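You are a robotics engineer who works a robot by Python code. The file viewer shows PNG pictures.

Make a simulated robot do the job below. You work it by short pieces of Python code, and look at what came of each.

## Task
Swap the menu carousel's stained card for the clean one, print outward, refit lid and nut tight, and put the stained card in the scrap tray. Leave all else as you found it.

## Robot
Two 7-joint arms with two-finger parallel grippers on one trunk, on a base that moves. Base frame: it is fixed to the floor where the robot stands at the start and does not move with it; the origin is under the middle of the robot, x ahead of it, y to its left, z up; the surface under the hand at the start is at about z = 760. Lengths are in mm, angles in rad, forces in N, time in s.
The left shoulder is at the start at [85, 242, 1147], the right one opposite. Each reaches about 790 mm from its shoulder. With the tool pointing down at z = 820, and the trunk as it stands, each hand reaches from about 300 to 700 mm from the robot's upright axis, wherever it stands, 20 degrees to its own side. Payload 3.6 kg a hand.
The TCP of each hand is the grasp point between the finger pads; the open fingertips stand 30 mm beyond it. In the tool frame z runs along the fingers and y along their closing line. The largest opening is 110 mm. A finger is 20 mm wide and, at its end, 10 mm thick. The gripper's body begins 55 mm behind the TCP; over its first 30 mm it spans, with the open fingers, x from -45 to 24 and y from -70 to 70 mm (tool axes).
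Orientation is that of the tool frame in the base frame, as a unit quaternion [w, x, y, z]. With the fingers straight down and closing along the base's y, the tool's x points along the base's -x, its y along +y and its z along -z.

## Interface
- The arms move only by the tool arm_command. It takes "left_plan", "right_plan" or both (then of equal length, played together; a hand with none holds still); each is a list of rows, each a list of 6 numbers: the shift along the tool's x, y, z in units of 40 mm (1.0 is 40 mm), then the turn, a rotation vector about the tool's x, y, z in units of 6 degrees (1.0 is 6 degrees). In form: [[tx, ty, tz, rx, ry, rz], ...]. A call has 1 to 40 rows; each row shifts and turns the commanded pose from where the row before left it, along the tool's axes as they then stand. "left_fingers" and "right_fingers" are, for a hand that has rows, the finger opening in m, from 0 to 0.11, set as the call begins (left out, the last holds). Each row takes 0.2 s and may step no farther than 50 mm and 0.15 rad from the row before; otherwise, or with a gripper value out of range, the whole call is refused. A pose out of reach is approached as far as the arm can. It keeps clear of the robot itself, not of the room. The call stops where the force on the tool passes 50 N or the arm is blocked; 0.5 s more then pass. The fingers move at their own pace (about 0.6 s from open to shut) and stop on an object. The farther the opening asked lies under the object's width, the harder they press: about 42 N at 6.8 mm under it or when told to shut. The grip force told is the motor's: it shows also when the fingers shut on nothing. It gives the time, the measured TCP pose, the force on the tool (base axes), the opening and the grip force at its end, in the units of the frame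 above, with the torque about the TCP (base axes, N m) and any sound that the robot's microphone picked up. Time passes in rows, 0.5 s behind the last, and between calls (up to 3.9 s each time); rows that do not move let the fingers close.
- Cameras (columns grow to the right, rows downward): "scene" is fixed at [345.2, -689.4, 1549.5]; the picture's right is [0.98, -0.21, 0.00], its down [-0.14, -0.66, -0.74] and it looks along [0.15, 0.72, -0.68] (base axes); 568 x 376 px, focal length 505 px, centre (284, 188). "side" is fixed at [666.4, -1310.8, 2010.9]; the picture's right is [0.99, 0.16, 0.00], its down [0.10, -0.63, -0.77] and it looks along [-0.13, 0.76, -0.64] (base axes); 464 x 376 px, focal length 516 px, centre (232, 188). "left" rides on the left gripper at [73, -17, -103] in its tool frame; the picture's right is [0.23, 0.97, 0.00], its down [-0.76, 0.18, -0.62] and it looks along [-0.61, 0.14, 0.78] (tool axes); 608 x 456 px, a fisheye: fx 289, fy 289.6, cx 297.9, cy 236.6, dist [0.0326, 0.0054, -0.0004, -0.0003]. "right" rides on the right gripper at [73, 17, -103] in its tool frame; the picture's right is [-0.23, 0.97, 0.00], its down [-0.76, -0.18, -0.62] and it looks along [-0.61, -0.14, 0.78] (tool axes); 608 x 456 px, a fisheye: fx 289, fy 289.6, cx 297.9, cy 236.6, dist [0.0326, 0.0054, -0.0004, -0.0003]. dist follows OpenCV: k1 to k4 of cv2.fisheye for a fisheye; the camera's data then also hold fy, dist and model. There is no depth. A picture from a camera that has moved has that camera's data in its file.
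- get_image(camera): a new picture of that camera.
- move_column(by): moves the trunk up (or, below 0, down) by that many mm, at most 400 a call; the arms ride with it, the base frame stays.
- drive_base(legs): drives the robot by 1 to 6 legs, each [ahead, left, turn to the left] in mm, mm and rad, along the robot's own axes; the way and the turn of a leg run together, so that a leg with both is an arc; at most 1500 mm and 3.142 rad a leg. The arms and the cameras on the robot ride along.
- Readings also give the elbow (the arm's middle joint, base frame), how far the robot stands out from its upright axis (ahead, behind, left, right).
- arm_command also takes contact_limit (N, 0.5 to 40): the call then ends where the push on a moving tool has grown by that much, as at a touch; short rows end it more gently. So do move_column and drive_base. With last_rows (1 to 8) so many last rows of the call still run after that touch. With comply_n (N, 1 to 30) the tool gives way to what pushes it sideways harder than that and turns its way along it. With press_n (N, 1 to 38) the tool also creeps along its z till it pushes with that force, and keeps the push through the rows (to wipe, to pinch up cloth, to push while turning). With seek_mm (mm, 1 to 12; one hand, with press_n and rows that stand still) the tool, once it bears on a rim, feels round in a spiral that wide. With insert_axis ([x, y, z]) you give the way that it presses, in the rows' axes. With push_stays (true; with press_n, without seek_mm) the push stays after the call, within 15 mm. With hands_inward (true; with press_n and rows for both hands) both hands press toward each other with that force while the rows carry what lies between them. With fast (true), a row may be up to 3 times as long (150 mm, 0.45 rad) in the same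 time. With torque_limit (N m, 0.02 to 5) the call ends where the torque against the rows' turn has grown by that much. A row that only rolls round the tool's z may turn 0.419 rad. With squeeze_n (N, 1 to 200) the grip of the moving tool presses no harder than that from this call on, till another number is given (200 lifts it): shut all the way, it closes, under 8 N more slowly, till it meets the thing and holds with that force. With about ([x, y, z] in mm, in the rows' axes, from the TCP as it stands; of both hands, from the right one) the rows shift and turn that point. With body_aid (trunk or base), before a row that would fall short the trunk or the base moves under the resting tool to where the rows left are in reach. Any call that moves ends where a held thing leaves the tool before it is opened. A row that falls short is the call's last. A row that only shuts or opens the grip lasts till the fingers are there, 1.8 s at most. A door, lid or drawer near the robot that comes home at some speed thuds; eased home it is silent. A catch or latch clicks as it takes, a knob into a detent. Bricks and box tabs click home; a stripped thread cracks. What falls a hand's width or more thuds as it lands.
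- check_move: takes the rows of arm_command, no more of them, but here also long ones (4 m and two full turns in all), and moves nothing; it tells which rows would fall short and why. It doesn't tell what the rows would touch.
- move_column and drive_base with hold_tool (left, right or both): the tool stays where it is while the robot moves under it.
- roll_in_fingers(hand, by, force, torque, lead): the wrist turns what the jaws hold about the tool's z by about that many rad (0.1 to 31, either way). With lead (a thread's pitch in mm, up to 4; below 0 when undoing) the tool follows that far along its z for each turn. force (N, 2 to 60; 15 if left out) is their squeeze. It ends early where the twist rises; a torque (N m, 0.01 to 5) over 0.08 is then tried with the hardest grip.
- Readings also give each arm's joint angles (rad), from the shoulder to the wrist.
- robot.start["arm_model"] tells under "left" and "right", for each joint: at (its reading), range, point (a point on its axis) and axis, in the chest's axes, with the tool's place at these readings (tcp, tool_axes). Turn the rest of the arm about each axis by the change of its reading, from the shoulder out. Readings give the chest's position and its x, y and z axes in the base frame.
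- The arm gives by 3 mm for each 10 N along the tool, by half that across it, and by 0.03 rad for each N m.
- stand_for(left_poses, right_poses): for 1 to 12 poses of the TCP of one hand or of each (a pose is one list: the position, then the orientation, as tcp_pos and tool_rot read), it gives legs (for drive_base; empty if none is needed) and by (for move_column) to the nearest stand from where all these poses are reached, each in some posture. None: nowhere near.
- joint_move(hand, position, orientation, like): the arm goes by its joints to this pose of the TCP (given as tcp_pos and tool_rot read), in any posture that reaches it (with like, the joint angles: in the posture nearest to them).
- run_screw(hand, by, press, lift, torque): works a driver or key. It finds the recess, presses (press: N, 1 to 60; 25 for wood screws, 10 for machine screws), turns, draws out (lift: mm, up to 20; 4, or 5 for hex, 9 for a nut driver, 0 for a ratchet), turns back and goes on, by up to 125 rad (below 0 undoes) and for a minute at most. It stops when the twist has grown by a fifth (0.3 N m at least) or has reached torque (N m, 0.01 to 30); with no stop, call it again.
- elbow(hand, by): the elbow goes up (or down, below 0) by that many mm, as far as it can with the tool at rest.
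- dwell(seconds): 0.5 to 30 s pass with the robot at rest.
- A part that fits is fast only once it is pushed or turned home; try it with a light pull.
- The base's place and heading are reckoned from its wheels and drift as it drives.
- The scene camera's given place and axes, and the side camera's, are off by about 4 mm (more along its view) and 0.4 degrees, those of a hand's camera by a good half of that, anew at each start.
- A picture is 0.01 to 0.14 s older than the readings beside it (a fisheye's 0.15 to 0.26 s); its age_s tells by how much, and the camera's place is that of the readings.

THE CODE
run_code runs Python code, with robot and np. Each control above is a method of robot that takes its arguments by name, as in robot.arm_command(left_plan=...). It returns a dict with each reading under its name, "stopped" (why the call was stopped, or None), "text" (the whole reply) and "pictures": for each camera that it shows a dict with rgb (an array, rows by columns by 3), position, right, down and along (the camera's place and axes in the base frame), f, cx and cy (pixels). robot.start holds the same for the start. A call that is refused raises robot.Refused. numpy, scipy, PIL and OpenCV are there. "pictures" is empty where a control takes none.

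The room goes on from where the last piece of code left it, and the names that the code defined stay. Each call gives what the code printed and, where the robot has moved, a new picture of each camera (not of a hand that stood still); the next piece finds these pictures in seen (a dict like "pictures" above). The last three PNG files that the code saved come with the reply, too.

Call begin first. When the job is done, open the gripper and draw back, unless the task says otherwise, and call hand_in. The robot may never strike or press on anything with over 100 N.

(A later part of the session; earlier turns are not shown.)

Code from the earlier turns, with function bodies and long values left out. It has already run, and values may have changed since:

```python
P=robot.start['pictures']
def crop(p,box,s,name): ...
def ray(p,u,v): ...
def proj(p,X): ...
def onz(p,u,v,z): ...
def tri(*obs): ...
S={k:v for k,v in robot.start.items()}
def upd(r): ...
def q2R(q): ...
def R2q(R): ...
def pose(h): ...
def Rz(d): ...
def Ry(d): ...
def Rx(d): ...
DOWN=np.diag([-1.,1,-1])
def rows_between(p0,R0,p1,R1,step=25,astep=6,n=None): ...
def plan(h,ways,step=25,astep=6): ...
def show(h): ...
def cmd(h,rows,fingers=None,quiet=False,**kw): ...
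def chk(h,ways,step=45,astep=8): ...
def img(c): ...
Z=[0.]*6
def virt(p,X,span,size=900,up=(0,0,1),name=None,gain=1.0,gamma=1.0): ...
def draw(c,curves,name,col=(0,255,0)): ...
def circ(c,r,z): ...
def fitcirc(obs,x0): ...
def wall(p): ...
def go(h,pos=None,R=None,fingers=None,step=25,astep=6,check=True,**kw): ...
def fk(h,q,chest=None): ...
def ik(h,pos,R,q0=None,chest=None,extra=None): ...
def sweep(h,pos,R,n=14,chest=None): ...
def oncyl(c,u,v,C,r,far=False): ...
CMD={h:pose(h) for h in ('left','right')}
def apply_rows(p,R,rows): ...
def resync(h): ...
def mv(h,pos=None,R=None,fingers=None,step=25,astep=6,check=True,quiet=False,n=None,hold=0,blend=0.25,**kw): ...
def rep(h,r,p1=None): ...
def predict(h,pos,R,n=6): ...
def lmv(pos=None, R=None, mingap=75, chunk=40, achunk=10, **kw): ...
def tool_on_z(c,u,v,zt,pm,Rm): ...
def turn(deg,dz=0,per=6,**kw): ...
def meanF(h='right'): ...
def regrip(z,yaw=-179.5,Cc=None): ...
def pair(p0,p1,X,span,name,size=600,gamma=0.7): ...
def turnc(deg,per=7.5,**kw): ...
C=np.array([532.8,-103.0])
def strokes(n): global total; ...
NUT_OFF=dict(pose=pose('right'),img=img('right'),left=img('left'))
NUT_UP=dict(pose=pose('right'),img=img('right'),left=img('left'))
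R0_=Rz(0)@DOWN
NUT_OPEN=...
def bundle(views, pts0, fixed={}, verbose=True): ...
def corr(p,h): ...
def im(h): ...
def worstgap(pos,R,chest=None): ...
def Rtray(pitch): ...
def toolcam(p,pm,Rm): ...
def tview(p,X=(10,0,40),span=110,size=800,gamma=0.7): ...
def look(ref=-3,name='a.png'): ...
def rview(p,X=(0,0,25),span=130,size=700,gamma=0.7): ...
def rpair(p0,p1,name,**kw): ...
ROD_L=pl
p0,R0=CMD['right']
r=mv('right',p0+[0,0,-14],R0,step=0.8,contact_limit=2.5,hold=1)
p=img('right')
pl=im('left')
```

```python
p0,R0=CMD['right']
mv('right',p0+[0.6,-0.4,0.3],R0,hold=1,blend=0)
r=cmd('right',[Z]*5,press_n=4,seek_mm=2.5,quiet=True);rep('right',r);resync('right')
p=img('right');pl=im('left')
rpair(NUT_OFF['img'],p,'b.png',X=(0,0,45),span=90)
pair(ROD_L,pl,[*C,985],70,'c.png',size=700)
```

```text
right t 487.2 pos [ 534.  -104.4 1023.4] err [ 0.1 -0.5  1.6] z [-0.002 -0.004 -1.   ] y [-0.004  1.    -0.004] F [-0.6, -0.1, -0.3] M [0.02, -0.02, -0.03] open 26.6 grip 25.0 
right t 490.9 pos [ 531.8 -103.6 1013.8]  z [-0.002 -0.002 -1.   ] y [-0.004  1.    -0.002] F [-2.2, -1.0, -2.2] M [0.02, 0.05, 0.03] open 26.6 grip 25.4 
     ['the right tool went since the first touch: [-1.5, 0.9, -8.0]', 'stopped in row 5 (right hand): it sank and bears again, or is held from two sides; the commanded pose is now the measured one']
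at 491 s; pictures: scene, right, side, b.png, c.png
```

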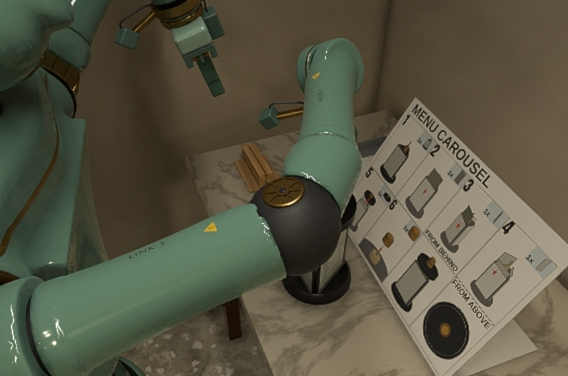

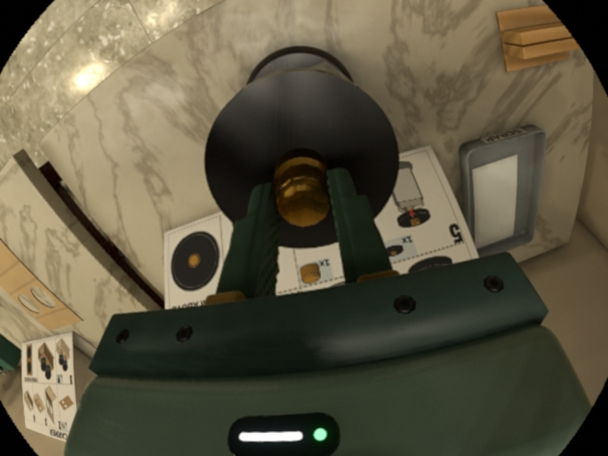

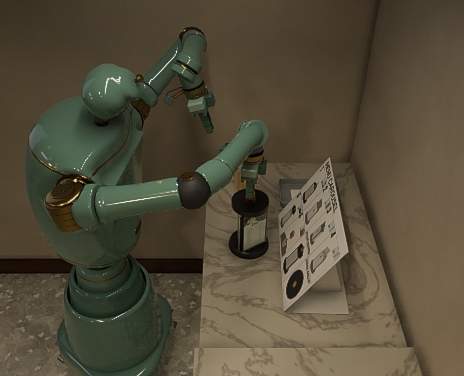

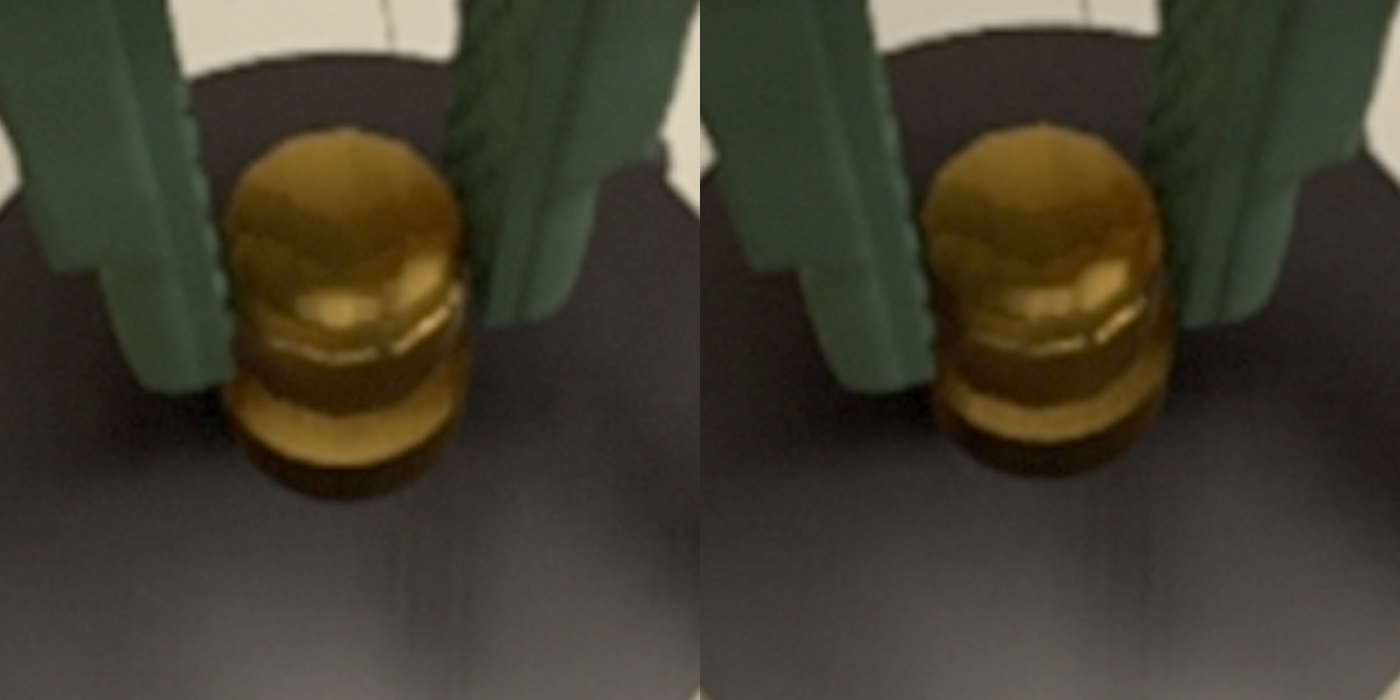

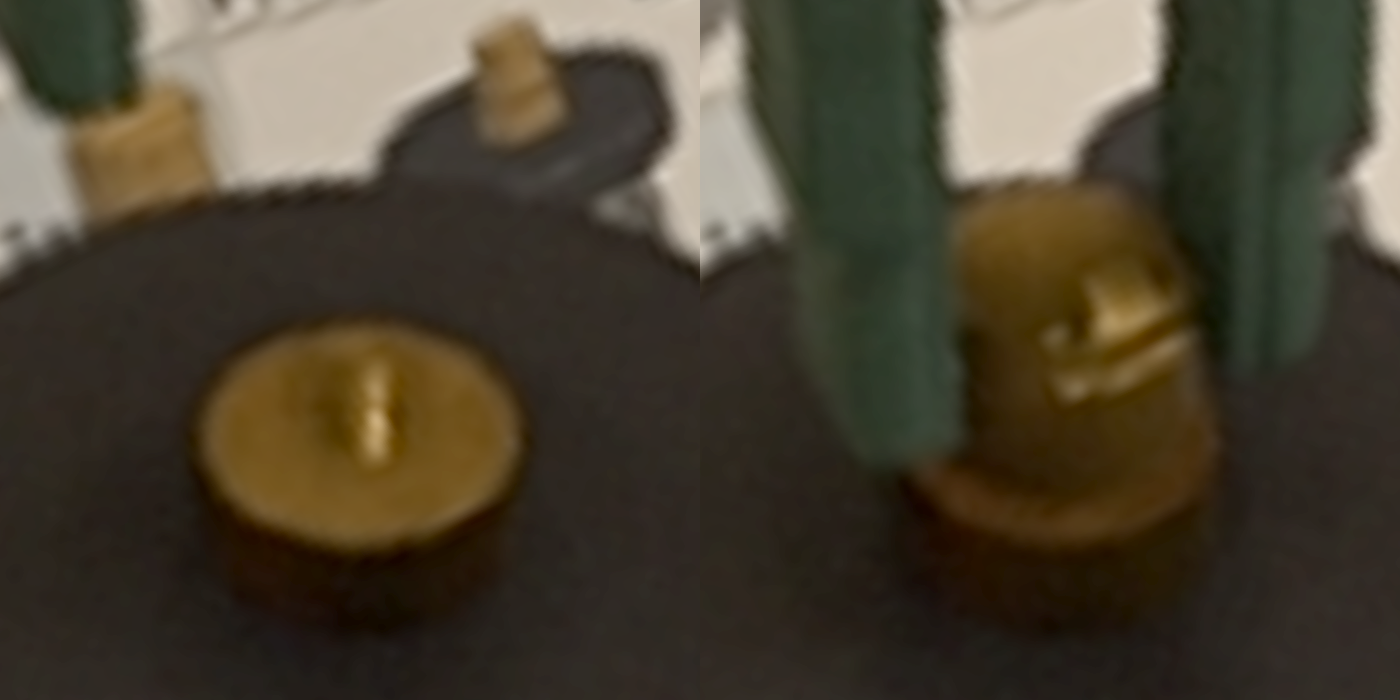

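```python
def yawR():
    Rm=pose('right')[1];y=np.degrees(np.arctan2(-Rm[0,1],Rm[1,1]));return y-360 if y>45 else y
def screw(deg,per=7.5,tail=3,**kw):
    n=max(1,int(np.ceil(abs(deg)/per)))
    r=cmd('right',[[0,0,0,0,0,deg/n/6]]*n+[Z]*tail,quiet=True,**kw)
    pm,Rm=pose('right')
    print('yaw %.1f'%yawR(),'pos',pm,'z',Rm[:,2],'F',r.get('right_mean force',S['right_ft_force']),'M',S['right_moment'],'open',S['right_opening'],r['stopped'] or '')
    ex=[l for l in r['text'].split('\n') if not any(l.startswith(k) for k in ('time_s','left_','right_','trunk travel','robot x','stands out','chest','stops so far','left joints allow','right joints allow','stopped'))]
    if ex: print('    ',ex)
    return r
on=0
for i in range(4):
    r=screw(60,press_n=3,comply_n=1,torque_limit=0.2)
    if r['stopped']: break
    on+=60
```

```text
yaw -59.7 pos [ 532.  -103.3 1014.2] z [ 0.  0. -1.] F [1.7, -0.49, 1.88] M [-0.03, -0.05, -0.05] open 26.6 
yaw -119.8 pos [ 533.1 -101.9 1014.4] z [ 0.001 -0.002 -1.   ] F [1.37, 0.05, 2.55] M [0.0, 0.01, -0.02] open 26.6 
yaw -179.8 pos [ 533.4 -103.8 1015. ] z [ 0.002  0.    -1.   ] F [-0.3, -0.91, 2.52] M [0.01, -0.03, 0.01] open 26.6 
yaw -240.0 pos [ 533.2 -104.2 1014. ] z [ 0.001 -0.003 -1.   ] F [-0.96, -0.79, 2.02] M [-0.01, -0.02, -0.05] open 26.6
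at 501 s; pictures: scene, right, side
```

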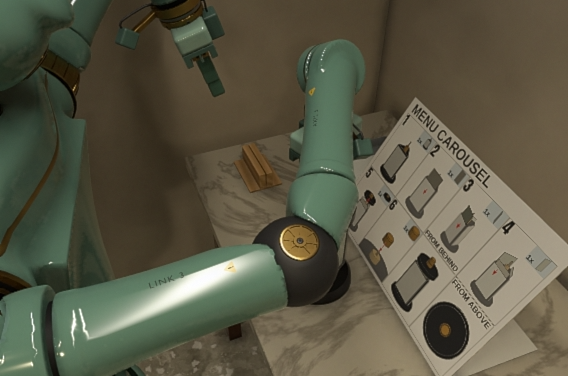

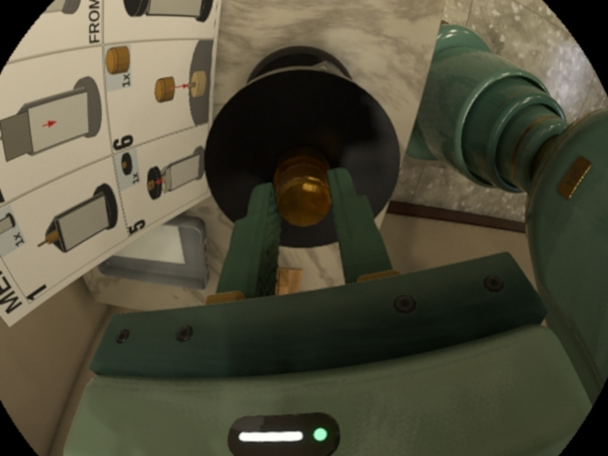

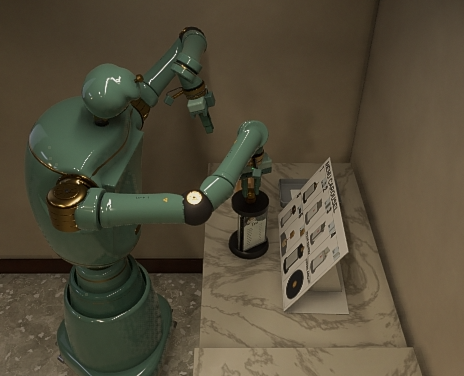

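```python
r=screw(60,press_n=3,comply_n=1,torque_limit=0.2);on+=60
z0=pose('right')[0][2]
r=cmd('right',[[0,0,-0.5/40,0,0,0]]*9+[Z]*2,contact_limit=6,quiet=True)
print('pull:',z0,'->',pose('right')[0],S['right_ft_force'],r['stopped'])
pl=im('left');pair(ROD_L,pl,[*C,985],70,'c.png',size=700)
```

```text
yaw -299.7 pos [ 531.9 -104.4 1014.4] z [ 0.  0. -1.] F [-1.32, 1.16, 2.2] M [0.01, 0.01, 0.02] open 26.6 
pull: 1014.4 -> [ 531.9 -104.4 1014.5] [0.7, -0.7, -1.1] stopped in row 6 (right hand): the force on the tool changed by as much as was asked; the commanded pose now lies on the row's line, as far along as the tool got
at 505 s; pictures: scene, right, side, c.png
```

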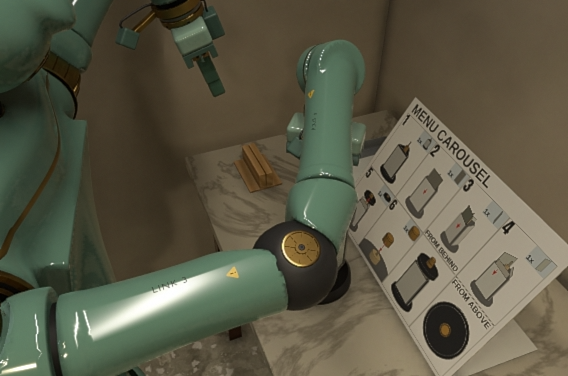

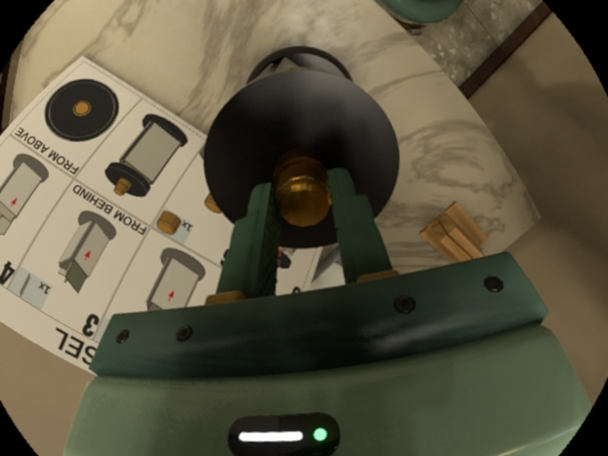

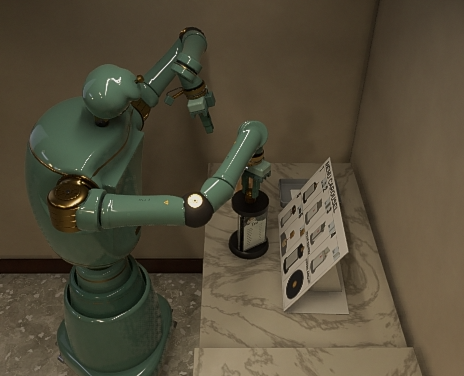

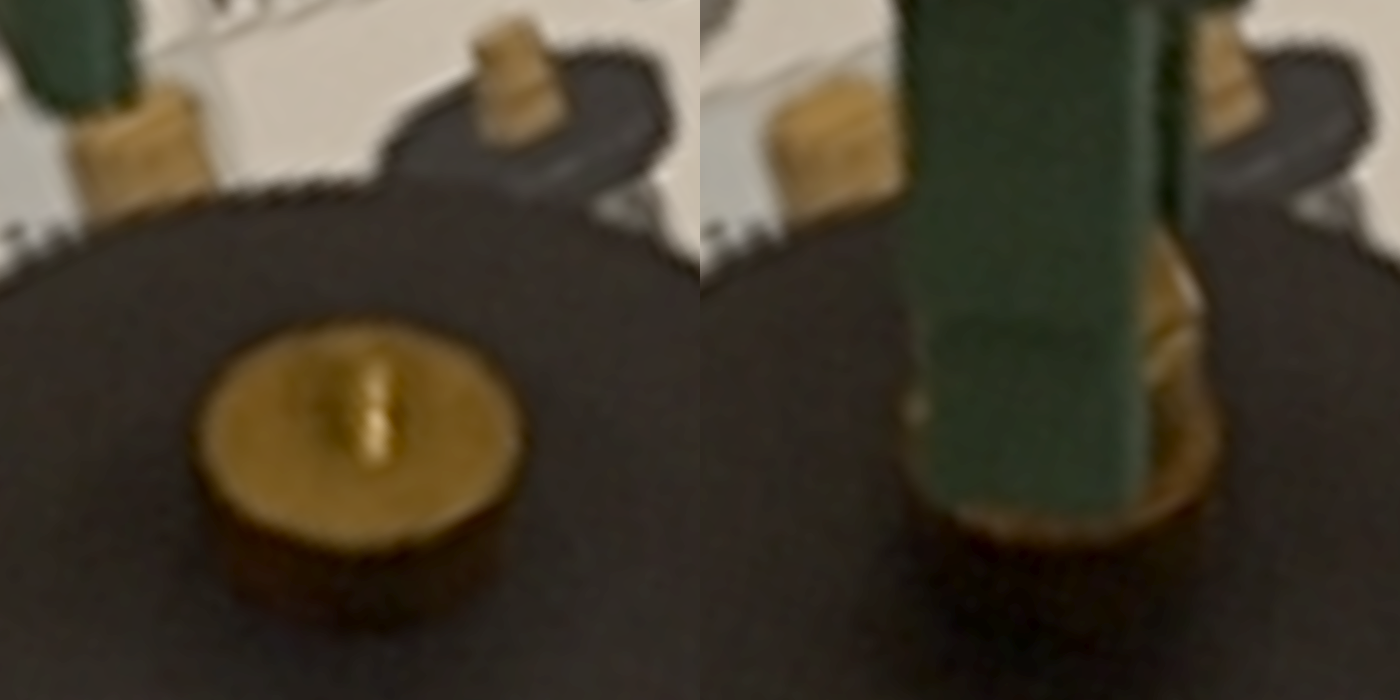

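```python
C=np.array([532.7,-103.3])
def regrip2(z,yaw=0,sq=25):
    cmd('right',[Z]*3,fingers=40,quiet=True);resync('right')
    y0=yawR();n=max(1,int(np.ceil(abs(yaw-y0)/110)))
    for i in range(1,n+1): mv('right',[*C,z],Rz(y0+(yaw-y0)*i/n)@DOWN,astep=8,quiet=True,blend=0.4)
    mv('right',[*C,z],Rz(yaw)@DOWN,blend=0.4,quiet=True)
    r=cmd('right',[Z]*7,fingers=0,squeeze_n=sq,quiet=True);print('gripped',pose('right')[0],S['right_opening'],S['right_grip_force'],r.get('right_mean force'),S['right_moment'])
def rundown(nst):
    global on
    for k in range(nst):
        regrip2(max(1013.8-on/360,1010))
        for j in range(2):
            y0=yawR();r=screw(120,press_n=2,comply_n=1,torque_limit=0.15);on+=y0-yawR()
            if r['stopped']: print('on',on);return True
        print('on',on)
tight=rundown(4)
pl=im('left');pair(ROD_L,pl,[*C,900],280,'c.png',size=700)
```

```text
gripped [ 532.  -103.4 1012.7] 26.5 25.8 [-1.19, -0.83, 0.89] [0.0, 0.02, 0.03]
yaw -120.2 pos [ 534.  -102.6 1012.4] z [-0.002 -0.004 -1.   ] F [1.08, 0.33, 1.79] M [-0.02, 0.01, 0.0] open 26.5 
yaw -240.2 pos [ 533.8 -103.3 1011.9] z [ 0.001 -0.005 -1.   ] F [-0.77, -0.89, 2.24] M [-0.02, -0.02, -0.02] open 26.5 
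on 540.0436885943626
gripped [ 534.3 -103.8 1011.8] 26.6 24.6 [0.69, -0.6, 0.87] [0.04, -0.02, 0.01]
yaw -120.2 pos [ 532.2 -104.4 1012.5] z [-0.002 -0.001 -1.   ] F [-1.4, 0.56, 2.26] M [0.02, 0.01, -0.02] open 26.6 
yaw -240.3 pos [ 532.7 -102.1 1012.4] z [-0.001  0.003 -1.   ] F [-1.14, -0.05, 1.18] M [-0.03, 0.03, -0.03] open 26.6 
on 780.3009459106729
gripped [ 534.  -102.9 1011.8] 26.4 25.1 [-0.5, 2.4, 0.15] [0.01, -0.01, -0.03]
yaw -119.9 pos [ 533.7 -103.  1011.5] z [-0.004  0.002 -1.   ] F [-1.72, -0.96, 1.56] M [-0.02, 0.02, -0.08] open 26.4 
yaw -239.9 pos [ 532.9 -102.3 1011.4] z [ 0.001  0.002 -1.   ] F [0.96, 0.96, 1.82] M [-0.04, 0.03, -0.06] open 26.4 
on 1020.4323438571828
gripped [ 533.7 -103.5 1010.9] 26.5 24.7 [-0.51, 1.56, 0.52] [0.02, -0.02, 0.03]
yaw -120.0 pos [ 532.6 -102.8 1009.7] z [-0.005  0.001 -1.   ] F [0.34, 0.82, 1.51] M [-0.02, -0.06, -0.02] open 26.5 
yaw -240.3 pos [ 532.9 -103.8 1010.3] z [ 0.001  0.002 -1.   ] F [-0.67, -0.61, 1.89] M [-0.01, -0.03, 0.03] open 26.5 
on 1260.5748879611797
at 584 s; pictures: scene, right, side, c.png
```

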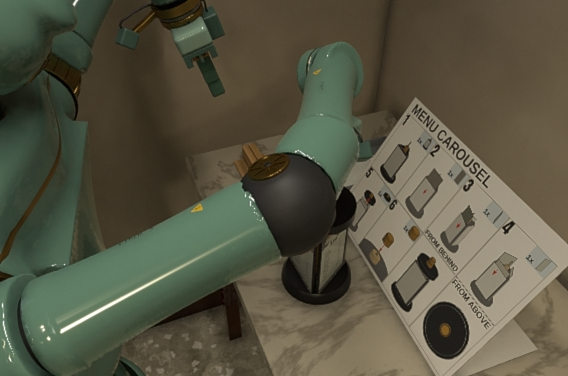

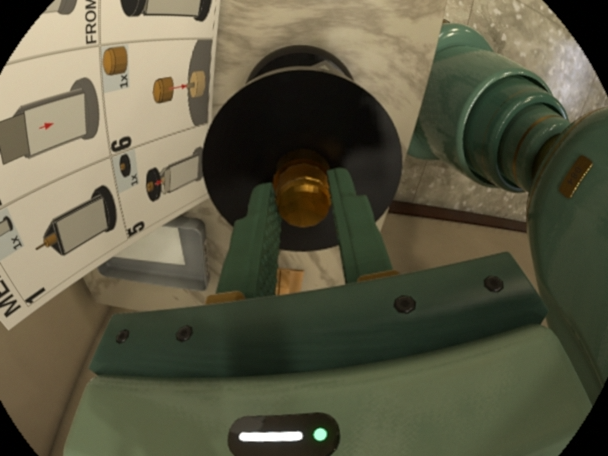

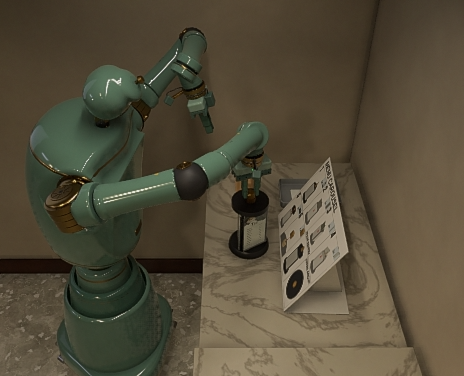

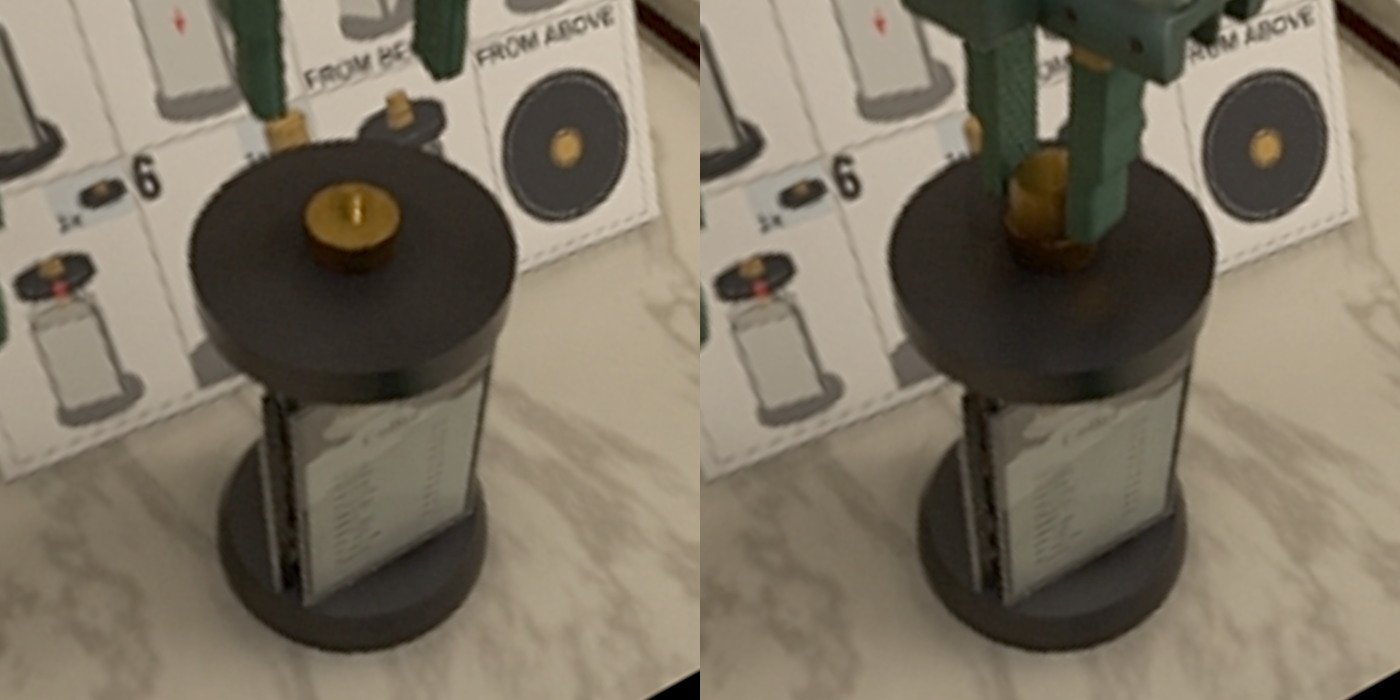

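```python
def rundown2(nst,lim=0.15):
    global on
    for k in range(nst):
        regrip2(1010,sq=35)
        for j in range(8):
            y0=yawR();r=screw(30,per=5,press_n=2,comply_n=1,torque_limit=lim);on+=y0-yawR()
            if r['stopped'] or S['right_moment'][2]>0.13: print('on',on);return True
        print('on',on)
tight=rundown2(2)
pl=im('left');pair(ROD_L,pl,[*C,900],280,'c.png',size=700)
```

```text
gripped [ 531.9 -103.3 1010.7] 26.7 33.3 [-0.84, -0.48, 1.14] [0.02, 0.1, 0.03]
yaw -29.9 pos [ 532.  -102.9 1010.6] z [-0.001 -0.002 -1.   ] F [0.47, 1.67, 2.2] M [-0.01, -0.03, -0.01] open 26.7 
yaw -59.9 pos [ 531.8 -101.5 1009.7] z [ 0.002 -0.004 -1.   ] F [-0.47, -0.45, 1.5] M [0.01, -0.02, -0.02] open 26.7 
yaw -90.0 pos [ 533.5 -102.2 1009.2] z [ 0.001  0.001 -1.   ] F [0.63, -0.67, 2.19] M [0.02, -0.05, -0.02] open 26.7 
yaw -120.0 pos [ 533.9 -102.3 1009.1] z [ 0.001 -0.002 -1.   ] F [0.81, -1.3, 2.19] M [-0.01, -0.02, -0.06] open 26.7 
yaw -149.9 pos [ 534.  -101.9 1010.1] z [-0.001 -0.002 -1.   ] F [0.88, -0.88, 1.84] M [-0.03, -0.03, 0.01] open 26.7 
yaw -177.1 pos [ 534.1 -102.3 1010.1] z [-0.002 -0.002 -1.   ] F [-2.1, -1.6, 1.8] M [-0.04, -0.04, -0.15] open 26.7 stopped in row 6 (right hand): the torque grew by the amount asked; the commanded pose is now the measured one
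on 1437.4812838132798
at 608 s; pictures: scene, right, side, c.png
```

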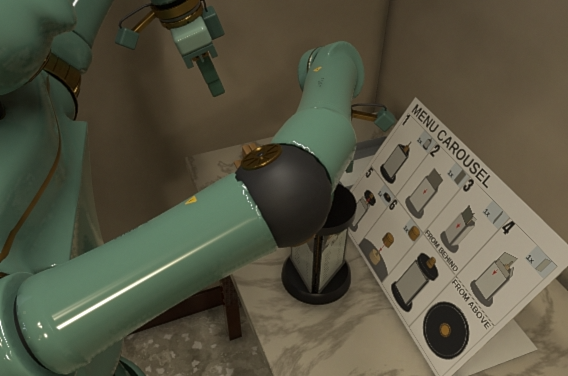

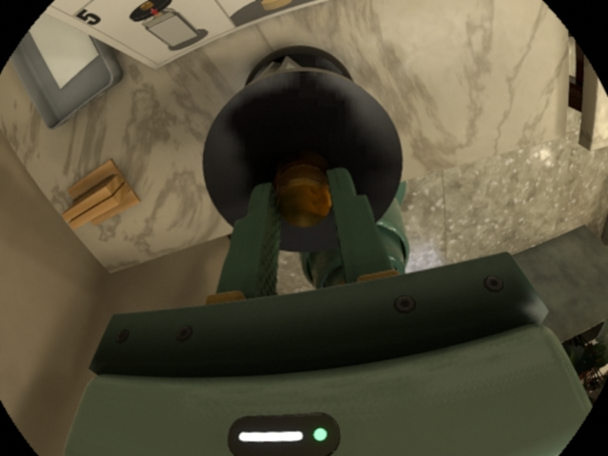

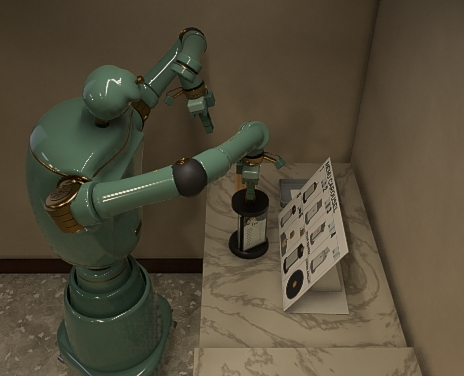

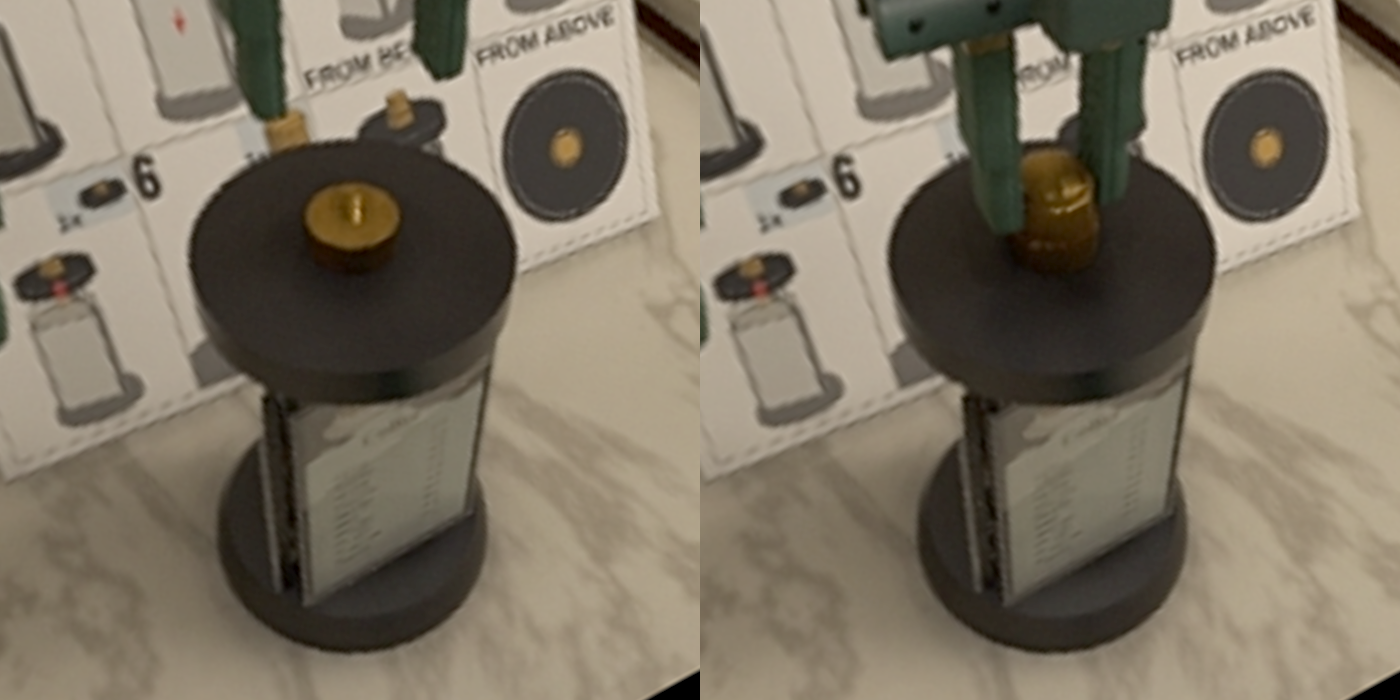

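```python
def meanM(n=4):
    v=[]
    for i in range(n):
        r=upd(robot.dwell(seconds=0.5));v.append(r['right_moment'][2])
    return float(np.mean(v))
print('rest',meanM())
for j in range(8):
    y0=yawR();r=screw(2,per=1,tail=2,torque_limit=0.3);on+=y0-yawR()
    m=meanM();print('   on %.1f Mz %.3f'%(on,m))
    if r['stopped'] or m>0.25: break
pl=im('left');pair(ROD_L,pl,[*C,900],280,'c.png',size=700)
```

```text
rest -0.095
yaw -178.7 pos [ 534.1 -102.4 1010.1] z [-0.002 -0.002 -1.   ] F [1.37, -1.01, 1.99] M [0.01, -0.05, 0.11] open 26.7 
   on 1439.3 Mz 0.060
yaw -180.7 pos [ 534.1 -102.4 1010.1] z [-0.002 -0.002 -1.   ] F [2.18, -1.37, 1.86] M [0.03, -0.02, 0.17] open 26.7 
   on 1441.3 Mz 0.107
yaw -182.6 pos [ 534.1 -102.4 1010.1] z [-0.002 -0.004 -1.   ] F [2.55, 1.01, 0.41] M [0.02, -0.01, 0.12] open 26.7 
   on 1443.0 Mz 0.105
yaw -184.6 pos [ 533.8 -103.  1009.8] z [-0.    -0.002 -1.   ] F [2.31, 1.66, 1.62] M [-0.06, -0.06, 0.17] open 26.7 
   on 1444.8 Mz 0.110
yaw -186.5 pos [ 533.8 -103.  1009.8] z [-0.    -0.002 -1.   ] F [2.24, -1.34, 2.04] M [0.01, -0.02, 0.2] open 26.7 
   on 1446.5 Mz 0.113
yaw -188.5 pos [ 533.8 -103.  1009.8] z [-0.002 -0.002 -1.   ] F [2.11, -1.12, 2.23] M [0.01, 0.01, 0.22] open 26.7 
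   on 1448.3 Mz 0.125
yaw -190.9 pos [ 533.7 -103.1 1009.8] z [-0.    -0.002 -1.   ] F [1.84, -0.86, 1.77] M [0.01, -0.03, 0.18] open 26.7 
   on 1450.5 Mz 0.105
yaw -192.5 pos [ 533.7 -103.1 1009.8] z [ 0.002 -0.002 -1.   ] F [2.46, -1.35, 2.04] M [-0.01, 0.0, 0.17] open 26.7 
   on 1451.9 Mz 0.100
at 635 s; pictures: scene, right, side, c.png
```

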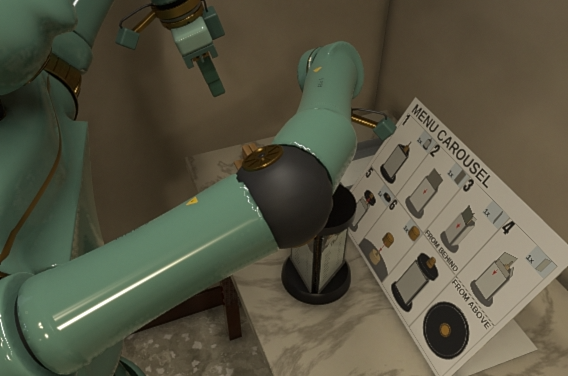

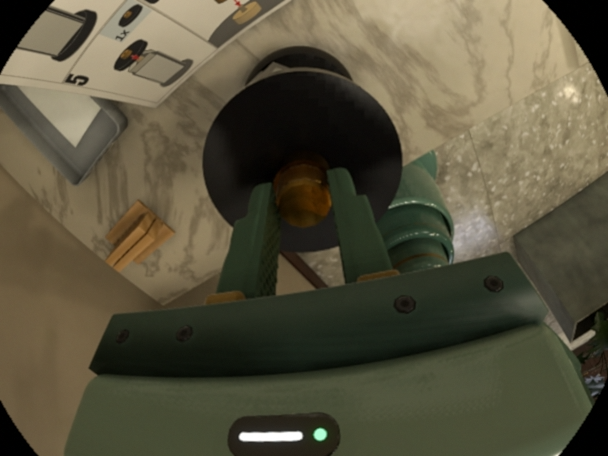

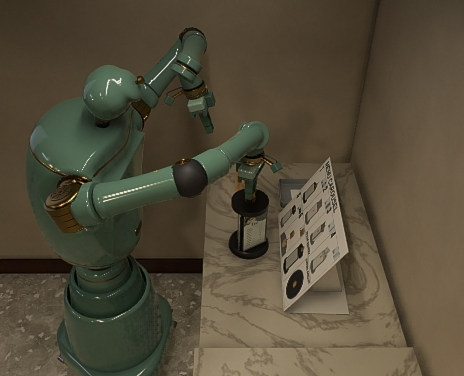

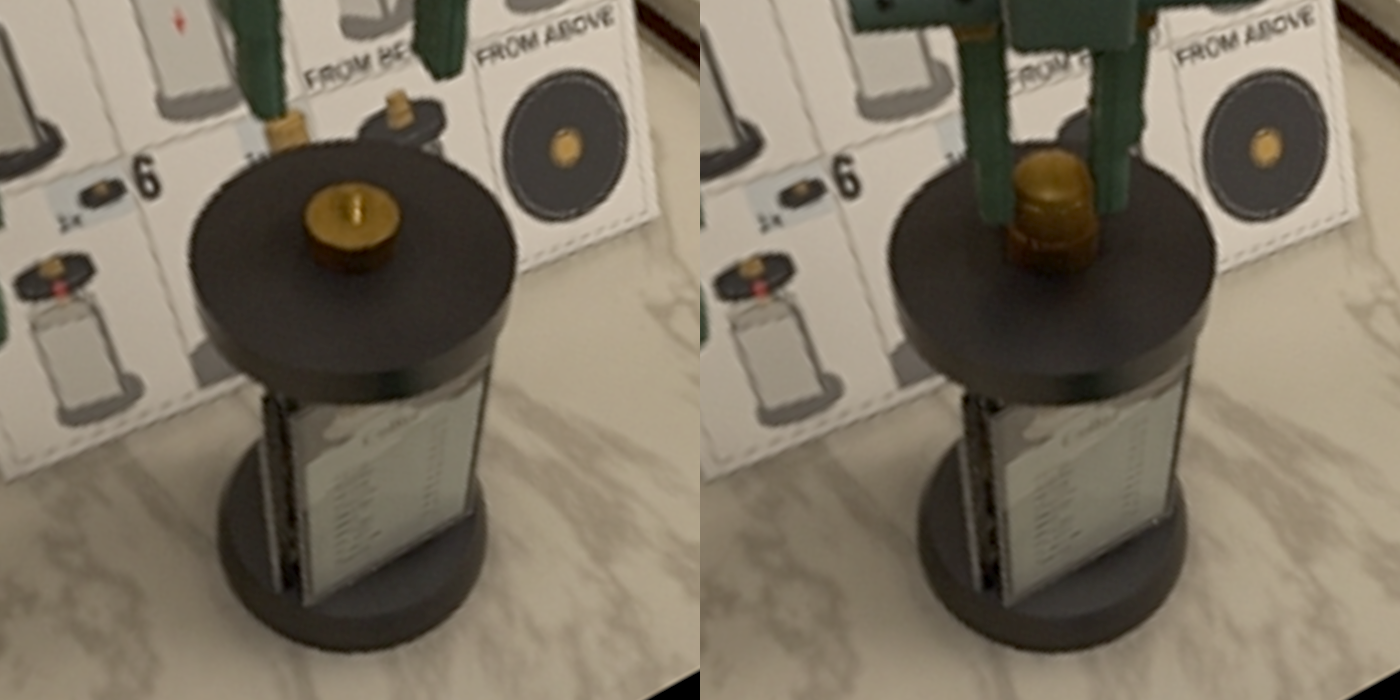

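```python
for j in range(10):
    y0=yawR();r=screw(3,per=1,tail=2,torque_limit=0.3);on+=y0-yawR();m0=S['right_moment'][2]
    m=meanM(2);print('   on %.1f Mz %.3f'%(on,m))
    if r['stopped'] or m>0.25 or m0>0.33: break
pl=im('left');pair(ROD_L,pl,[*C,900],280,'c.png',size=700)
```

```text
yaw -195.5 pos [ 533.6 -103.  1009.8] z [ 0. -0. -1.] F [-1.7, -0.91, 1.11] M [0.03, 0.02, 0.22] open 26.7 
   on 1454.6 Mz 0.170
yaw -198.6 pos [ 533.7 -103.1 1009.8] z [-0.004 -0.001 -1.   ] F [-0.95, 1.9, 0.29] M [0.05, -0.01, 0.28] open 26.7 
   on 1457.5 Mz 0.170
yaw -201.6 pos [ 533.7 -103.1 1009.8] z [-0.002 -0.002 -1.   ] F [-2.51, -0.31, 0.37] M [-0.04, 0.05, 0.16] open 26.7 
   on 1460.3 Mz 0.105
yaw -204.6 pos [ 533.7 -103.2 1009.8] z [-0.006  0.001 -1.   ] F [-1.66, 1.92, -0.32] M [-0.05, 0.12, 0.15] open 26.7 
   on 1463.1 Mz 0.080
yaw -207.5 pos [ 534.  -103.4 1009.8] z [-0.001  0.002 -1.   ] F [-0.66, 2.32, -0.18] M [0.05, 0.0, 0.26] open 26.7 
   on 1465.8 Mz 0.120
yaw -210.4 pos [ 534.  -103.3 1009.8] z [-0.004  0.001 -1.   ] F [-1.69, -0.85, 1.58] M [0.02, 0.0, 0.12] open 26.7 
   on 1468.6 Mz 0.180
yaw -213.5 pos [ 533.9 -103.1 1009.8] z [-0.003  0.003 -1.   ] F [-2.21, -2.09, 1.86] M [0.01, 0.03, 0.33] open 26.7 
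   on 1471.4 Mz 0.215
yaw -216.8 pos [ 533.9 -103.  1009.8] z [-0.006  0.002 -1.   ] F [-1.47, -0.68, 1.04] M [0.06, -0.02, 0.24] open 26.7 
   on 1474.4 Mz 0.210
yaw -219.3 pos [ 533.8 -103.1 1009.8] z [-0.001  0.004 -1.   ] F [-0.81, 2.56, 1.46] M [0.01, -0.09, 0.28] open 26.7 
   on 1476.8 Mz 0.190
yaw -222.6 pos [ 533.8 -103.  1009.7] z [-0.001 -0.002 -1.   ] F [-1.55, -0.79, 1.53] M [-0.01, -0.01, 0.26] open 26.7 
   on 1479.7 Mz 0.210
at 661 s; pictures: scene, right, side, c.png
```

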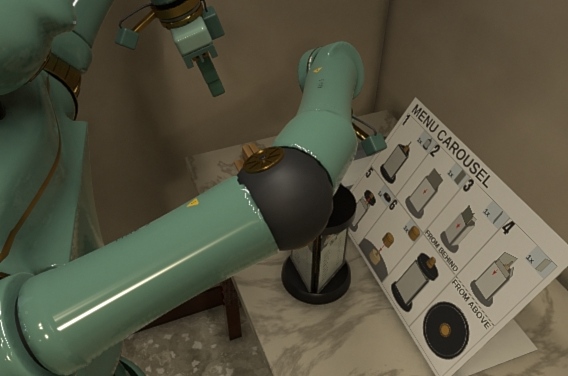

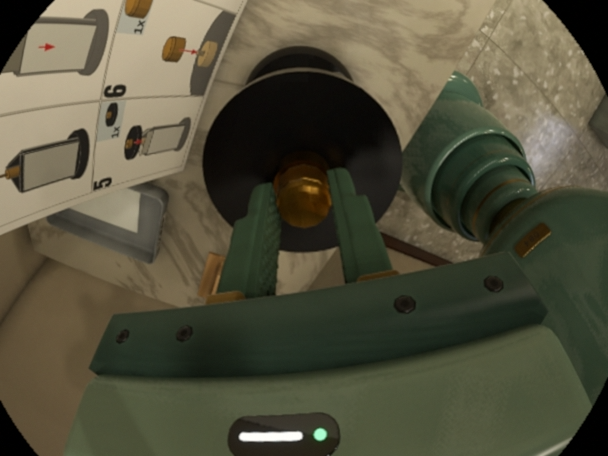

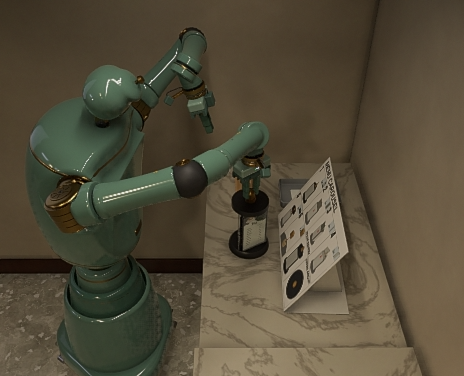

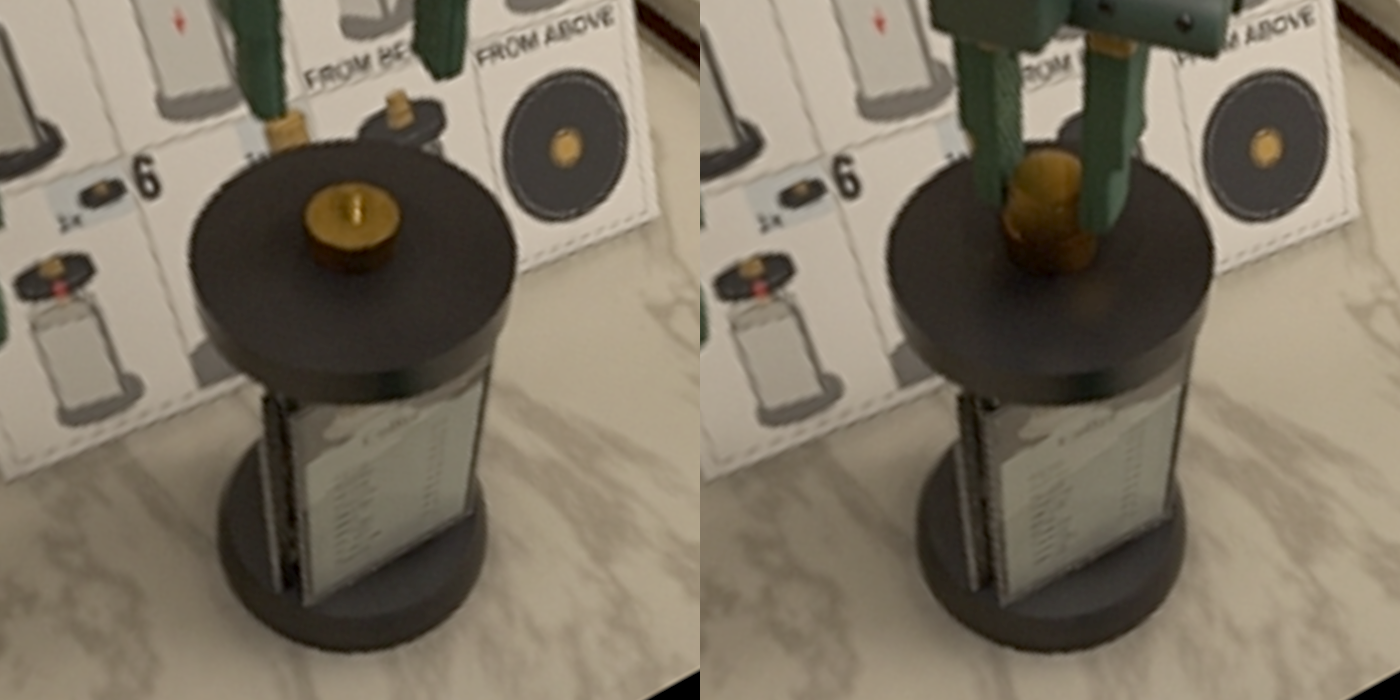

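```python
def same(p0,p1,X,span,name,size=700,gamma=0.7):
    q=dict(p0);q['rgb']=p1['rgb'];pair(p0,q,X,span,name,size,gamma)
ps=img('scene')
same(P['scene'],ps,[*C,815],150,'a.png')
same(ROD_L,pl,[*C,810],150,'b.png')
p=img('right');rpair(NUT_OFF['img'],p,'c.png',X=(0,0,25),span=60)
```

```text
at 661 s; pictures: a.png, b.png, c.png
```

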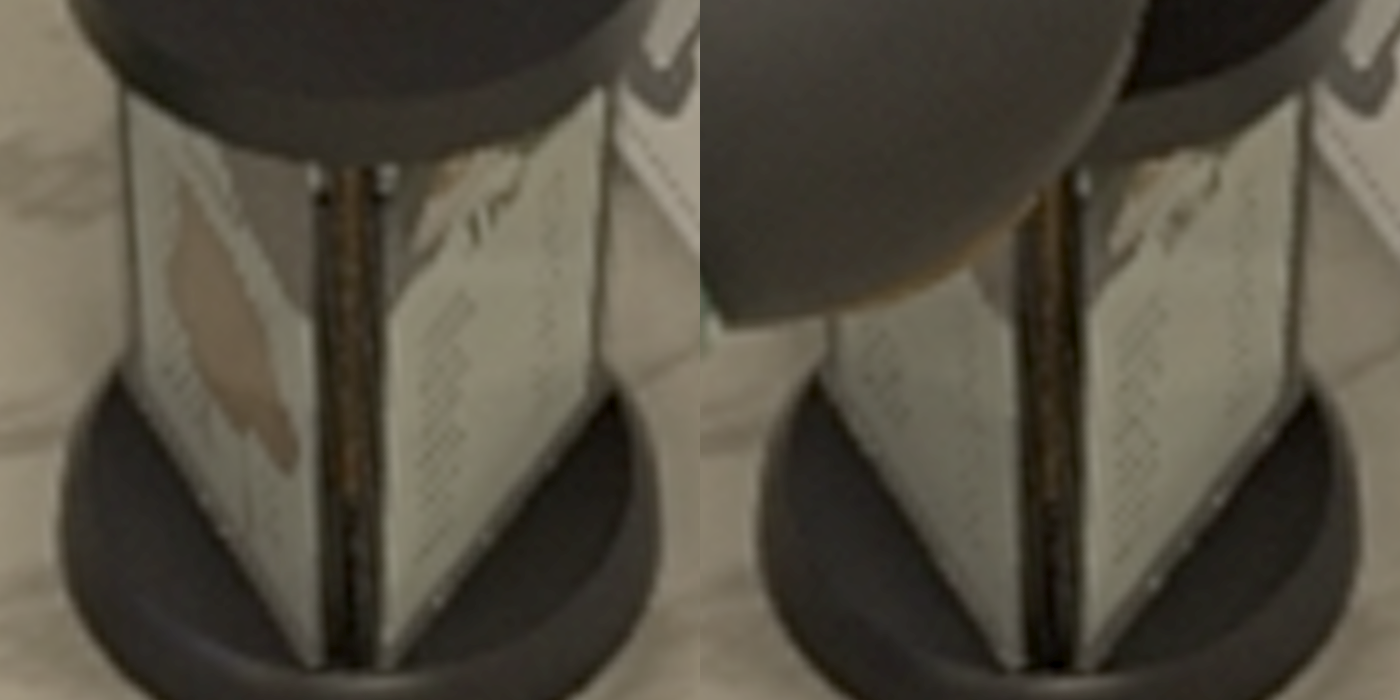

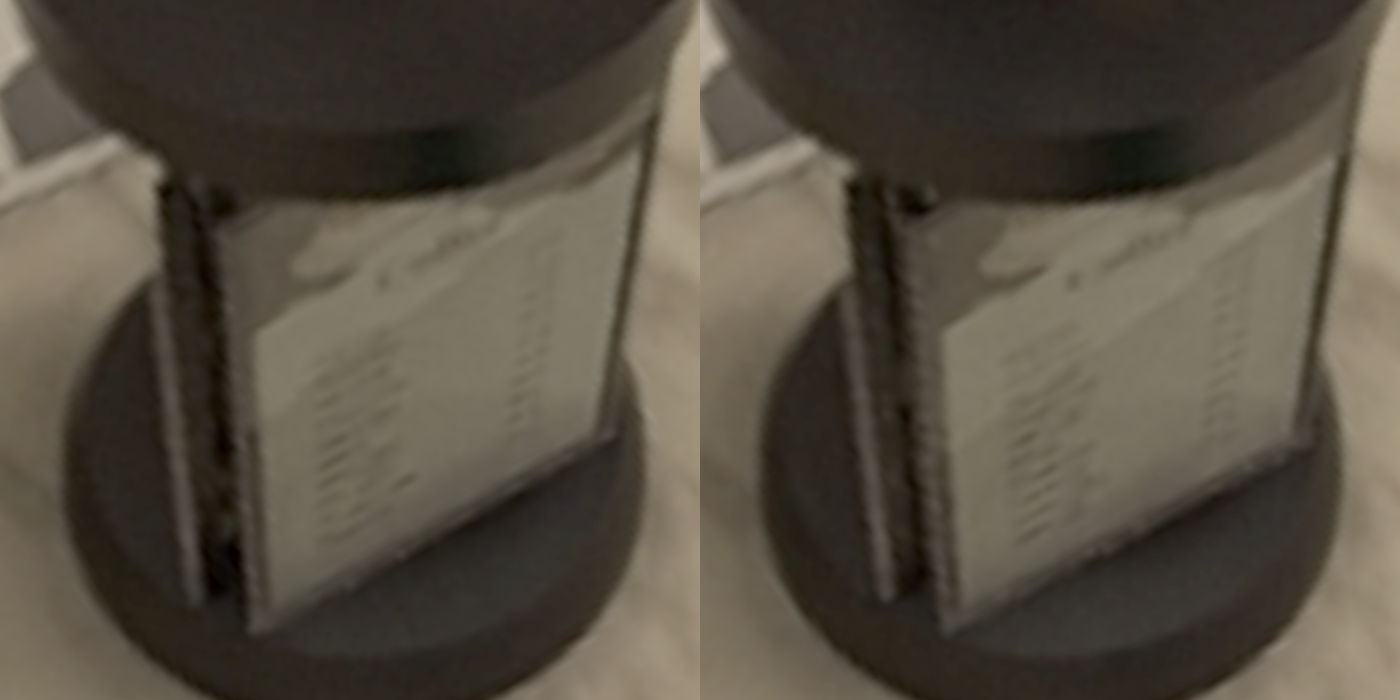

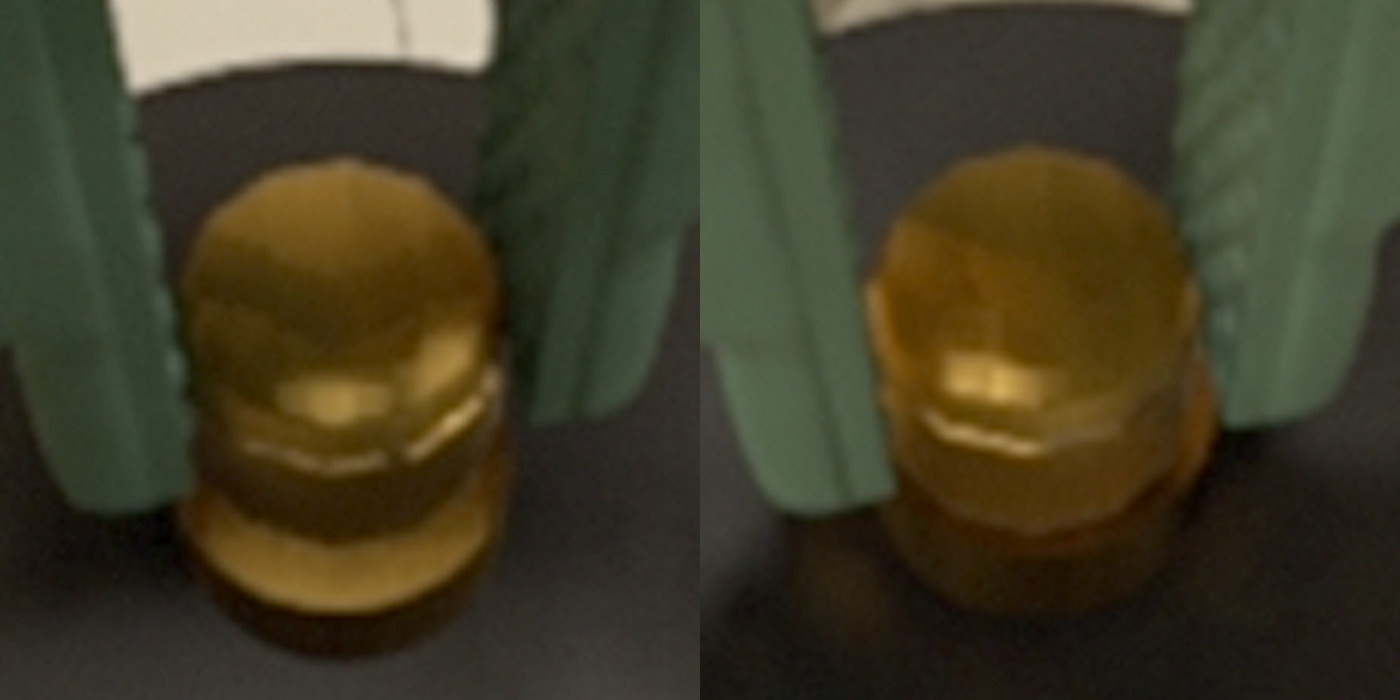

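```python
for j in range(6):
    y0=yawR();r=screw(4,per=1,tail=2,press_n=10,torque_limit=0.35);on+=y0-yawR();m0=S['right_moment'][2]
    m=meanM(2);print('   on %.1f Mz %.3f'%(on,m))
    if r['stopped'] or m>0.33 or m0>0.4: break
ps=img('scene');pl=im('left')
same(P['scene'],ps,[*C,815],150,'a.png')
same(ROD_L,pl,[*C,810],150,'b.png')
```

```text
yaw -226.3 pos [ 533.7 -103.1 1009.7] z [ 0.001  0.002 -1.   ] F [-1.17, -1.21, 10.26] M [-0.07, 0.05, 0.4] open 26.8 
   on 1483.2 Mz 0.275
yaw -230.6 pos [ 533.6 -103.1 1009.6] z [ 0.003  0.001 -1.   ] F [-1.84, -3.63, 10.08] M [-0.08, 0.06, 0.29] open 26.8 
   on 1487.4 Mz 0.210
yaw -234.5 pos [ 533.5 -103.  1009.4] z [ 0.004 -0.    -1.   ] F [-2.24, -3.07, 9.53] M [-0.06, 0.05, 0.33] open 26.9 
   on 1491.3 Mz 0.205
yaw -238.6 pos [ 534.  -102.7 1008.9] z [ 0.002 -0.001 -1.   ] F [-1.9, -3.48, 10.04] M [-0.11, 0.0, 0.27] open 26.9 
   on 1495.1 Mz 0.210
yaw -242.5 pos [ 533.9 -102.6 1008.5] z [ 0. -0. -1.] F [-1.18, -0.9, 9.73] M [-0.08, 0.1, 0.25] open 27.0 
   on 1498.7 Mz 0.190
yaw -246.5 pos [ 532.2 -103.  1007.9] z [-0.003 -0.001 -1.   ] F [-1.19, -1.62, 10.15] M [-0.04, 0.11, 0.19] open 27.3 
   on 1502.6 Mz 0.155
at 681 s; pictures: scene, right, side, a.png, b.png
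```

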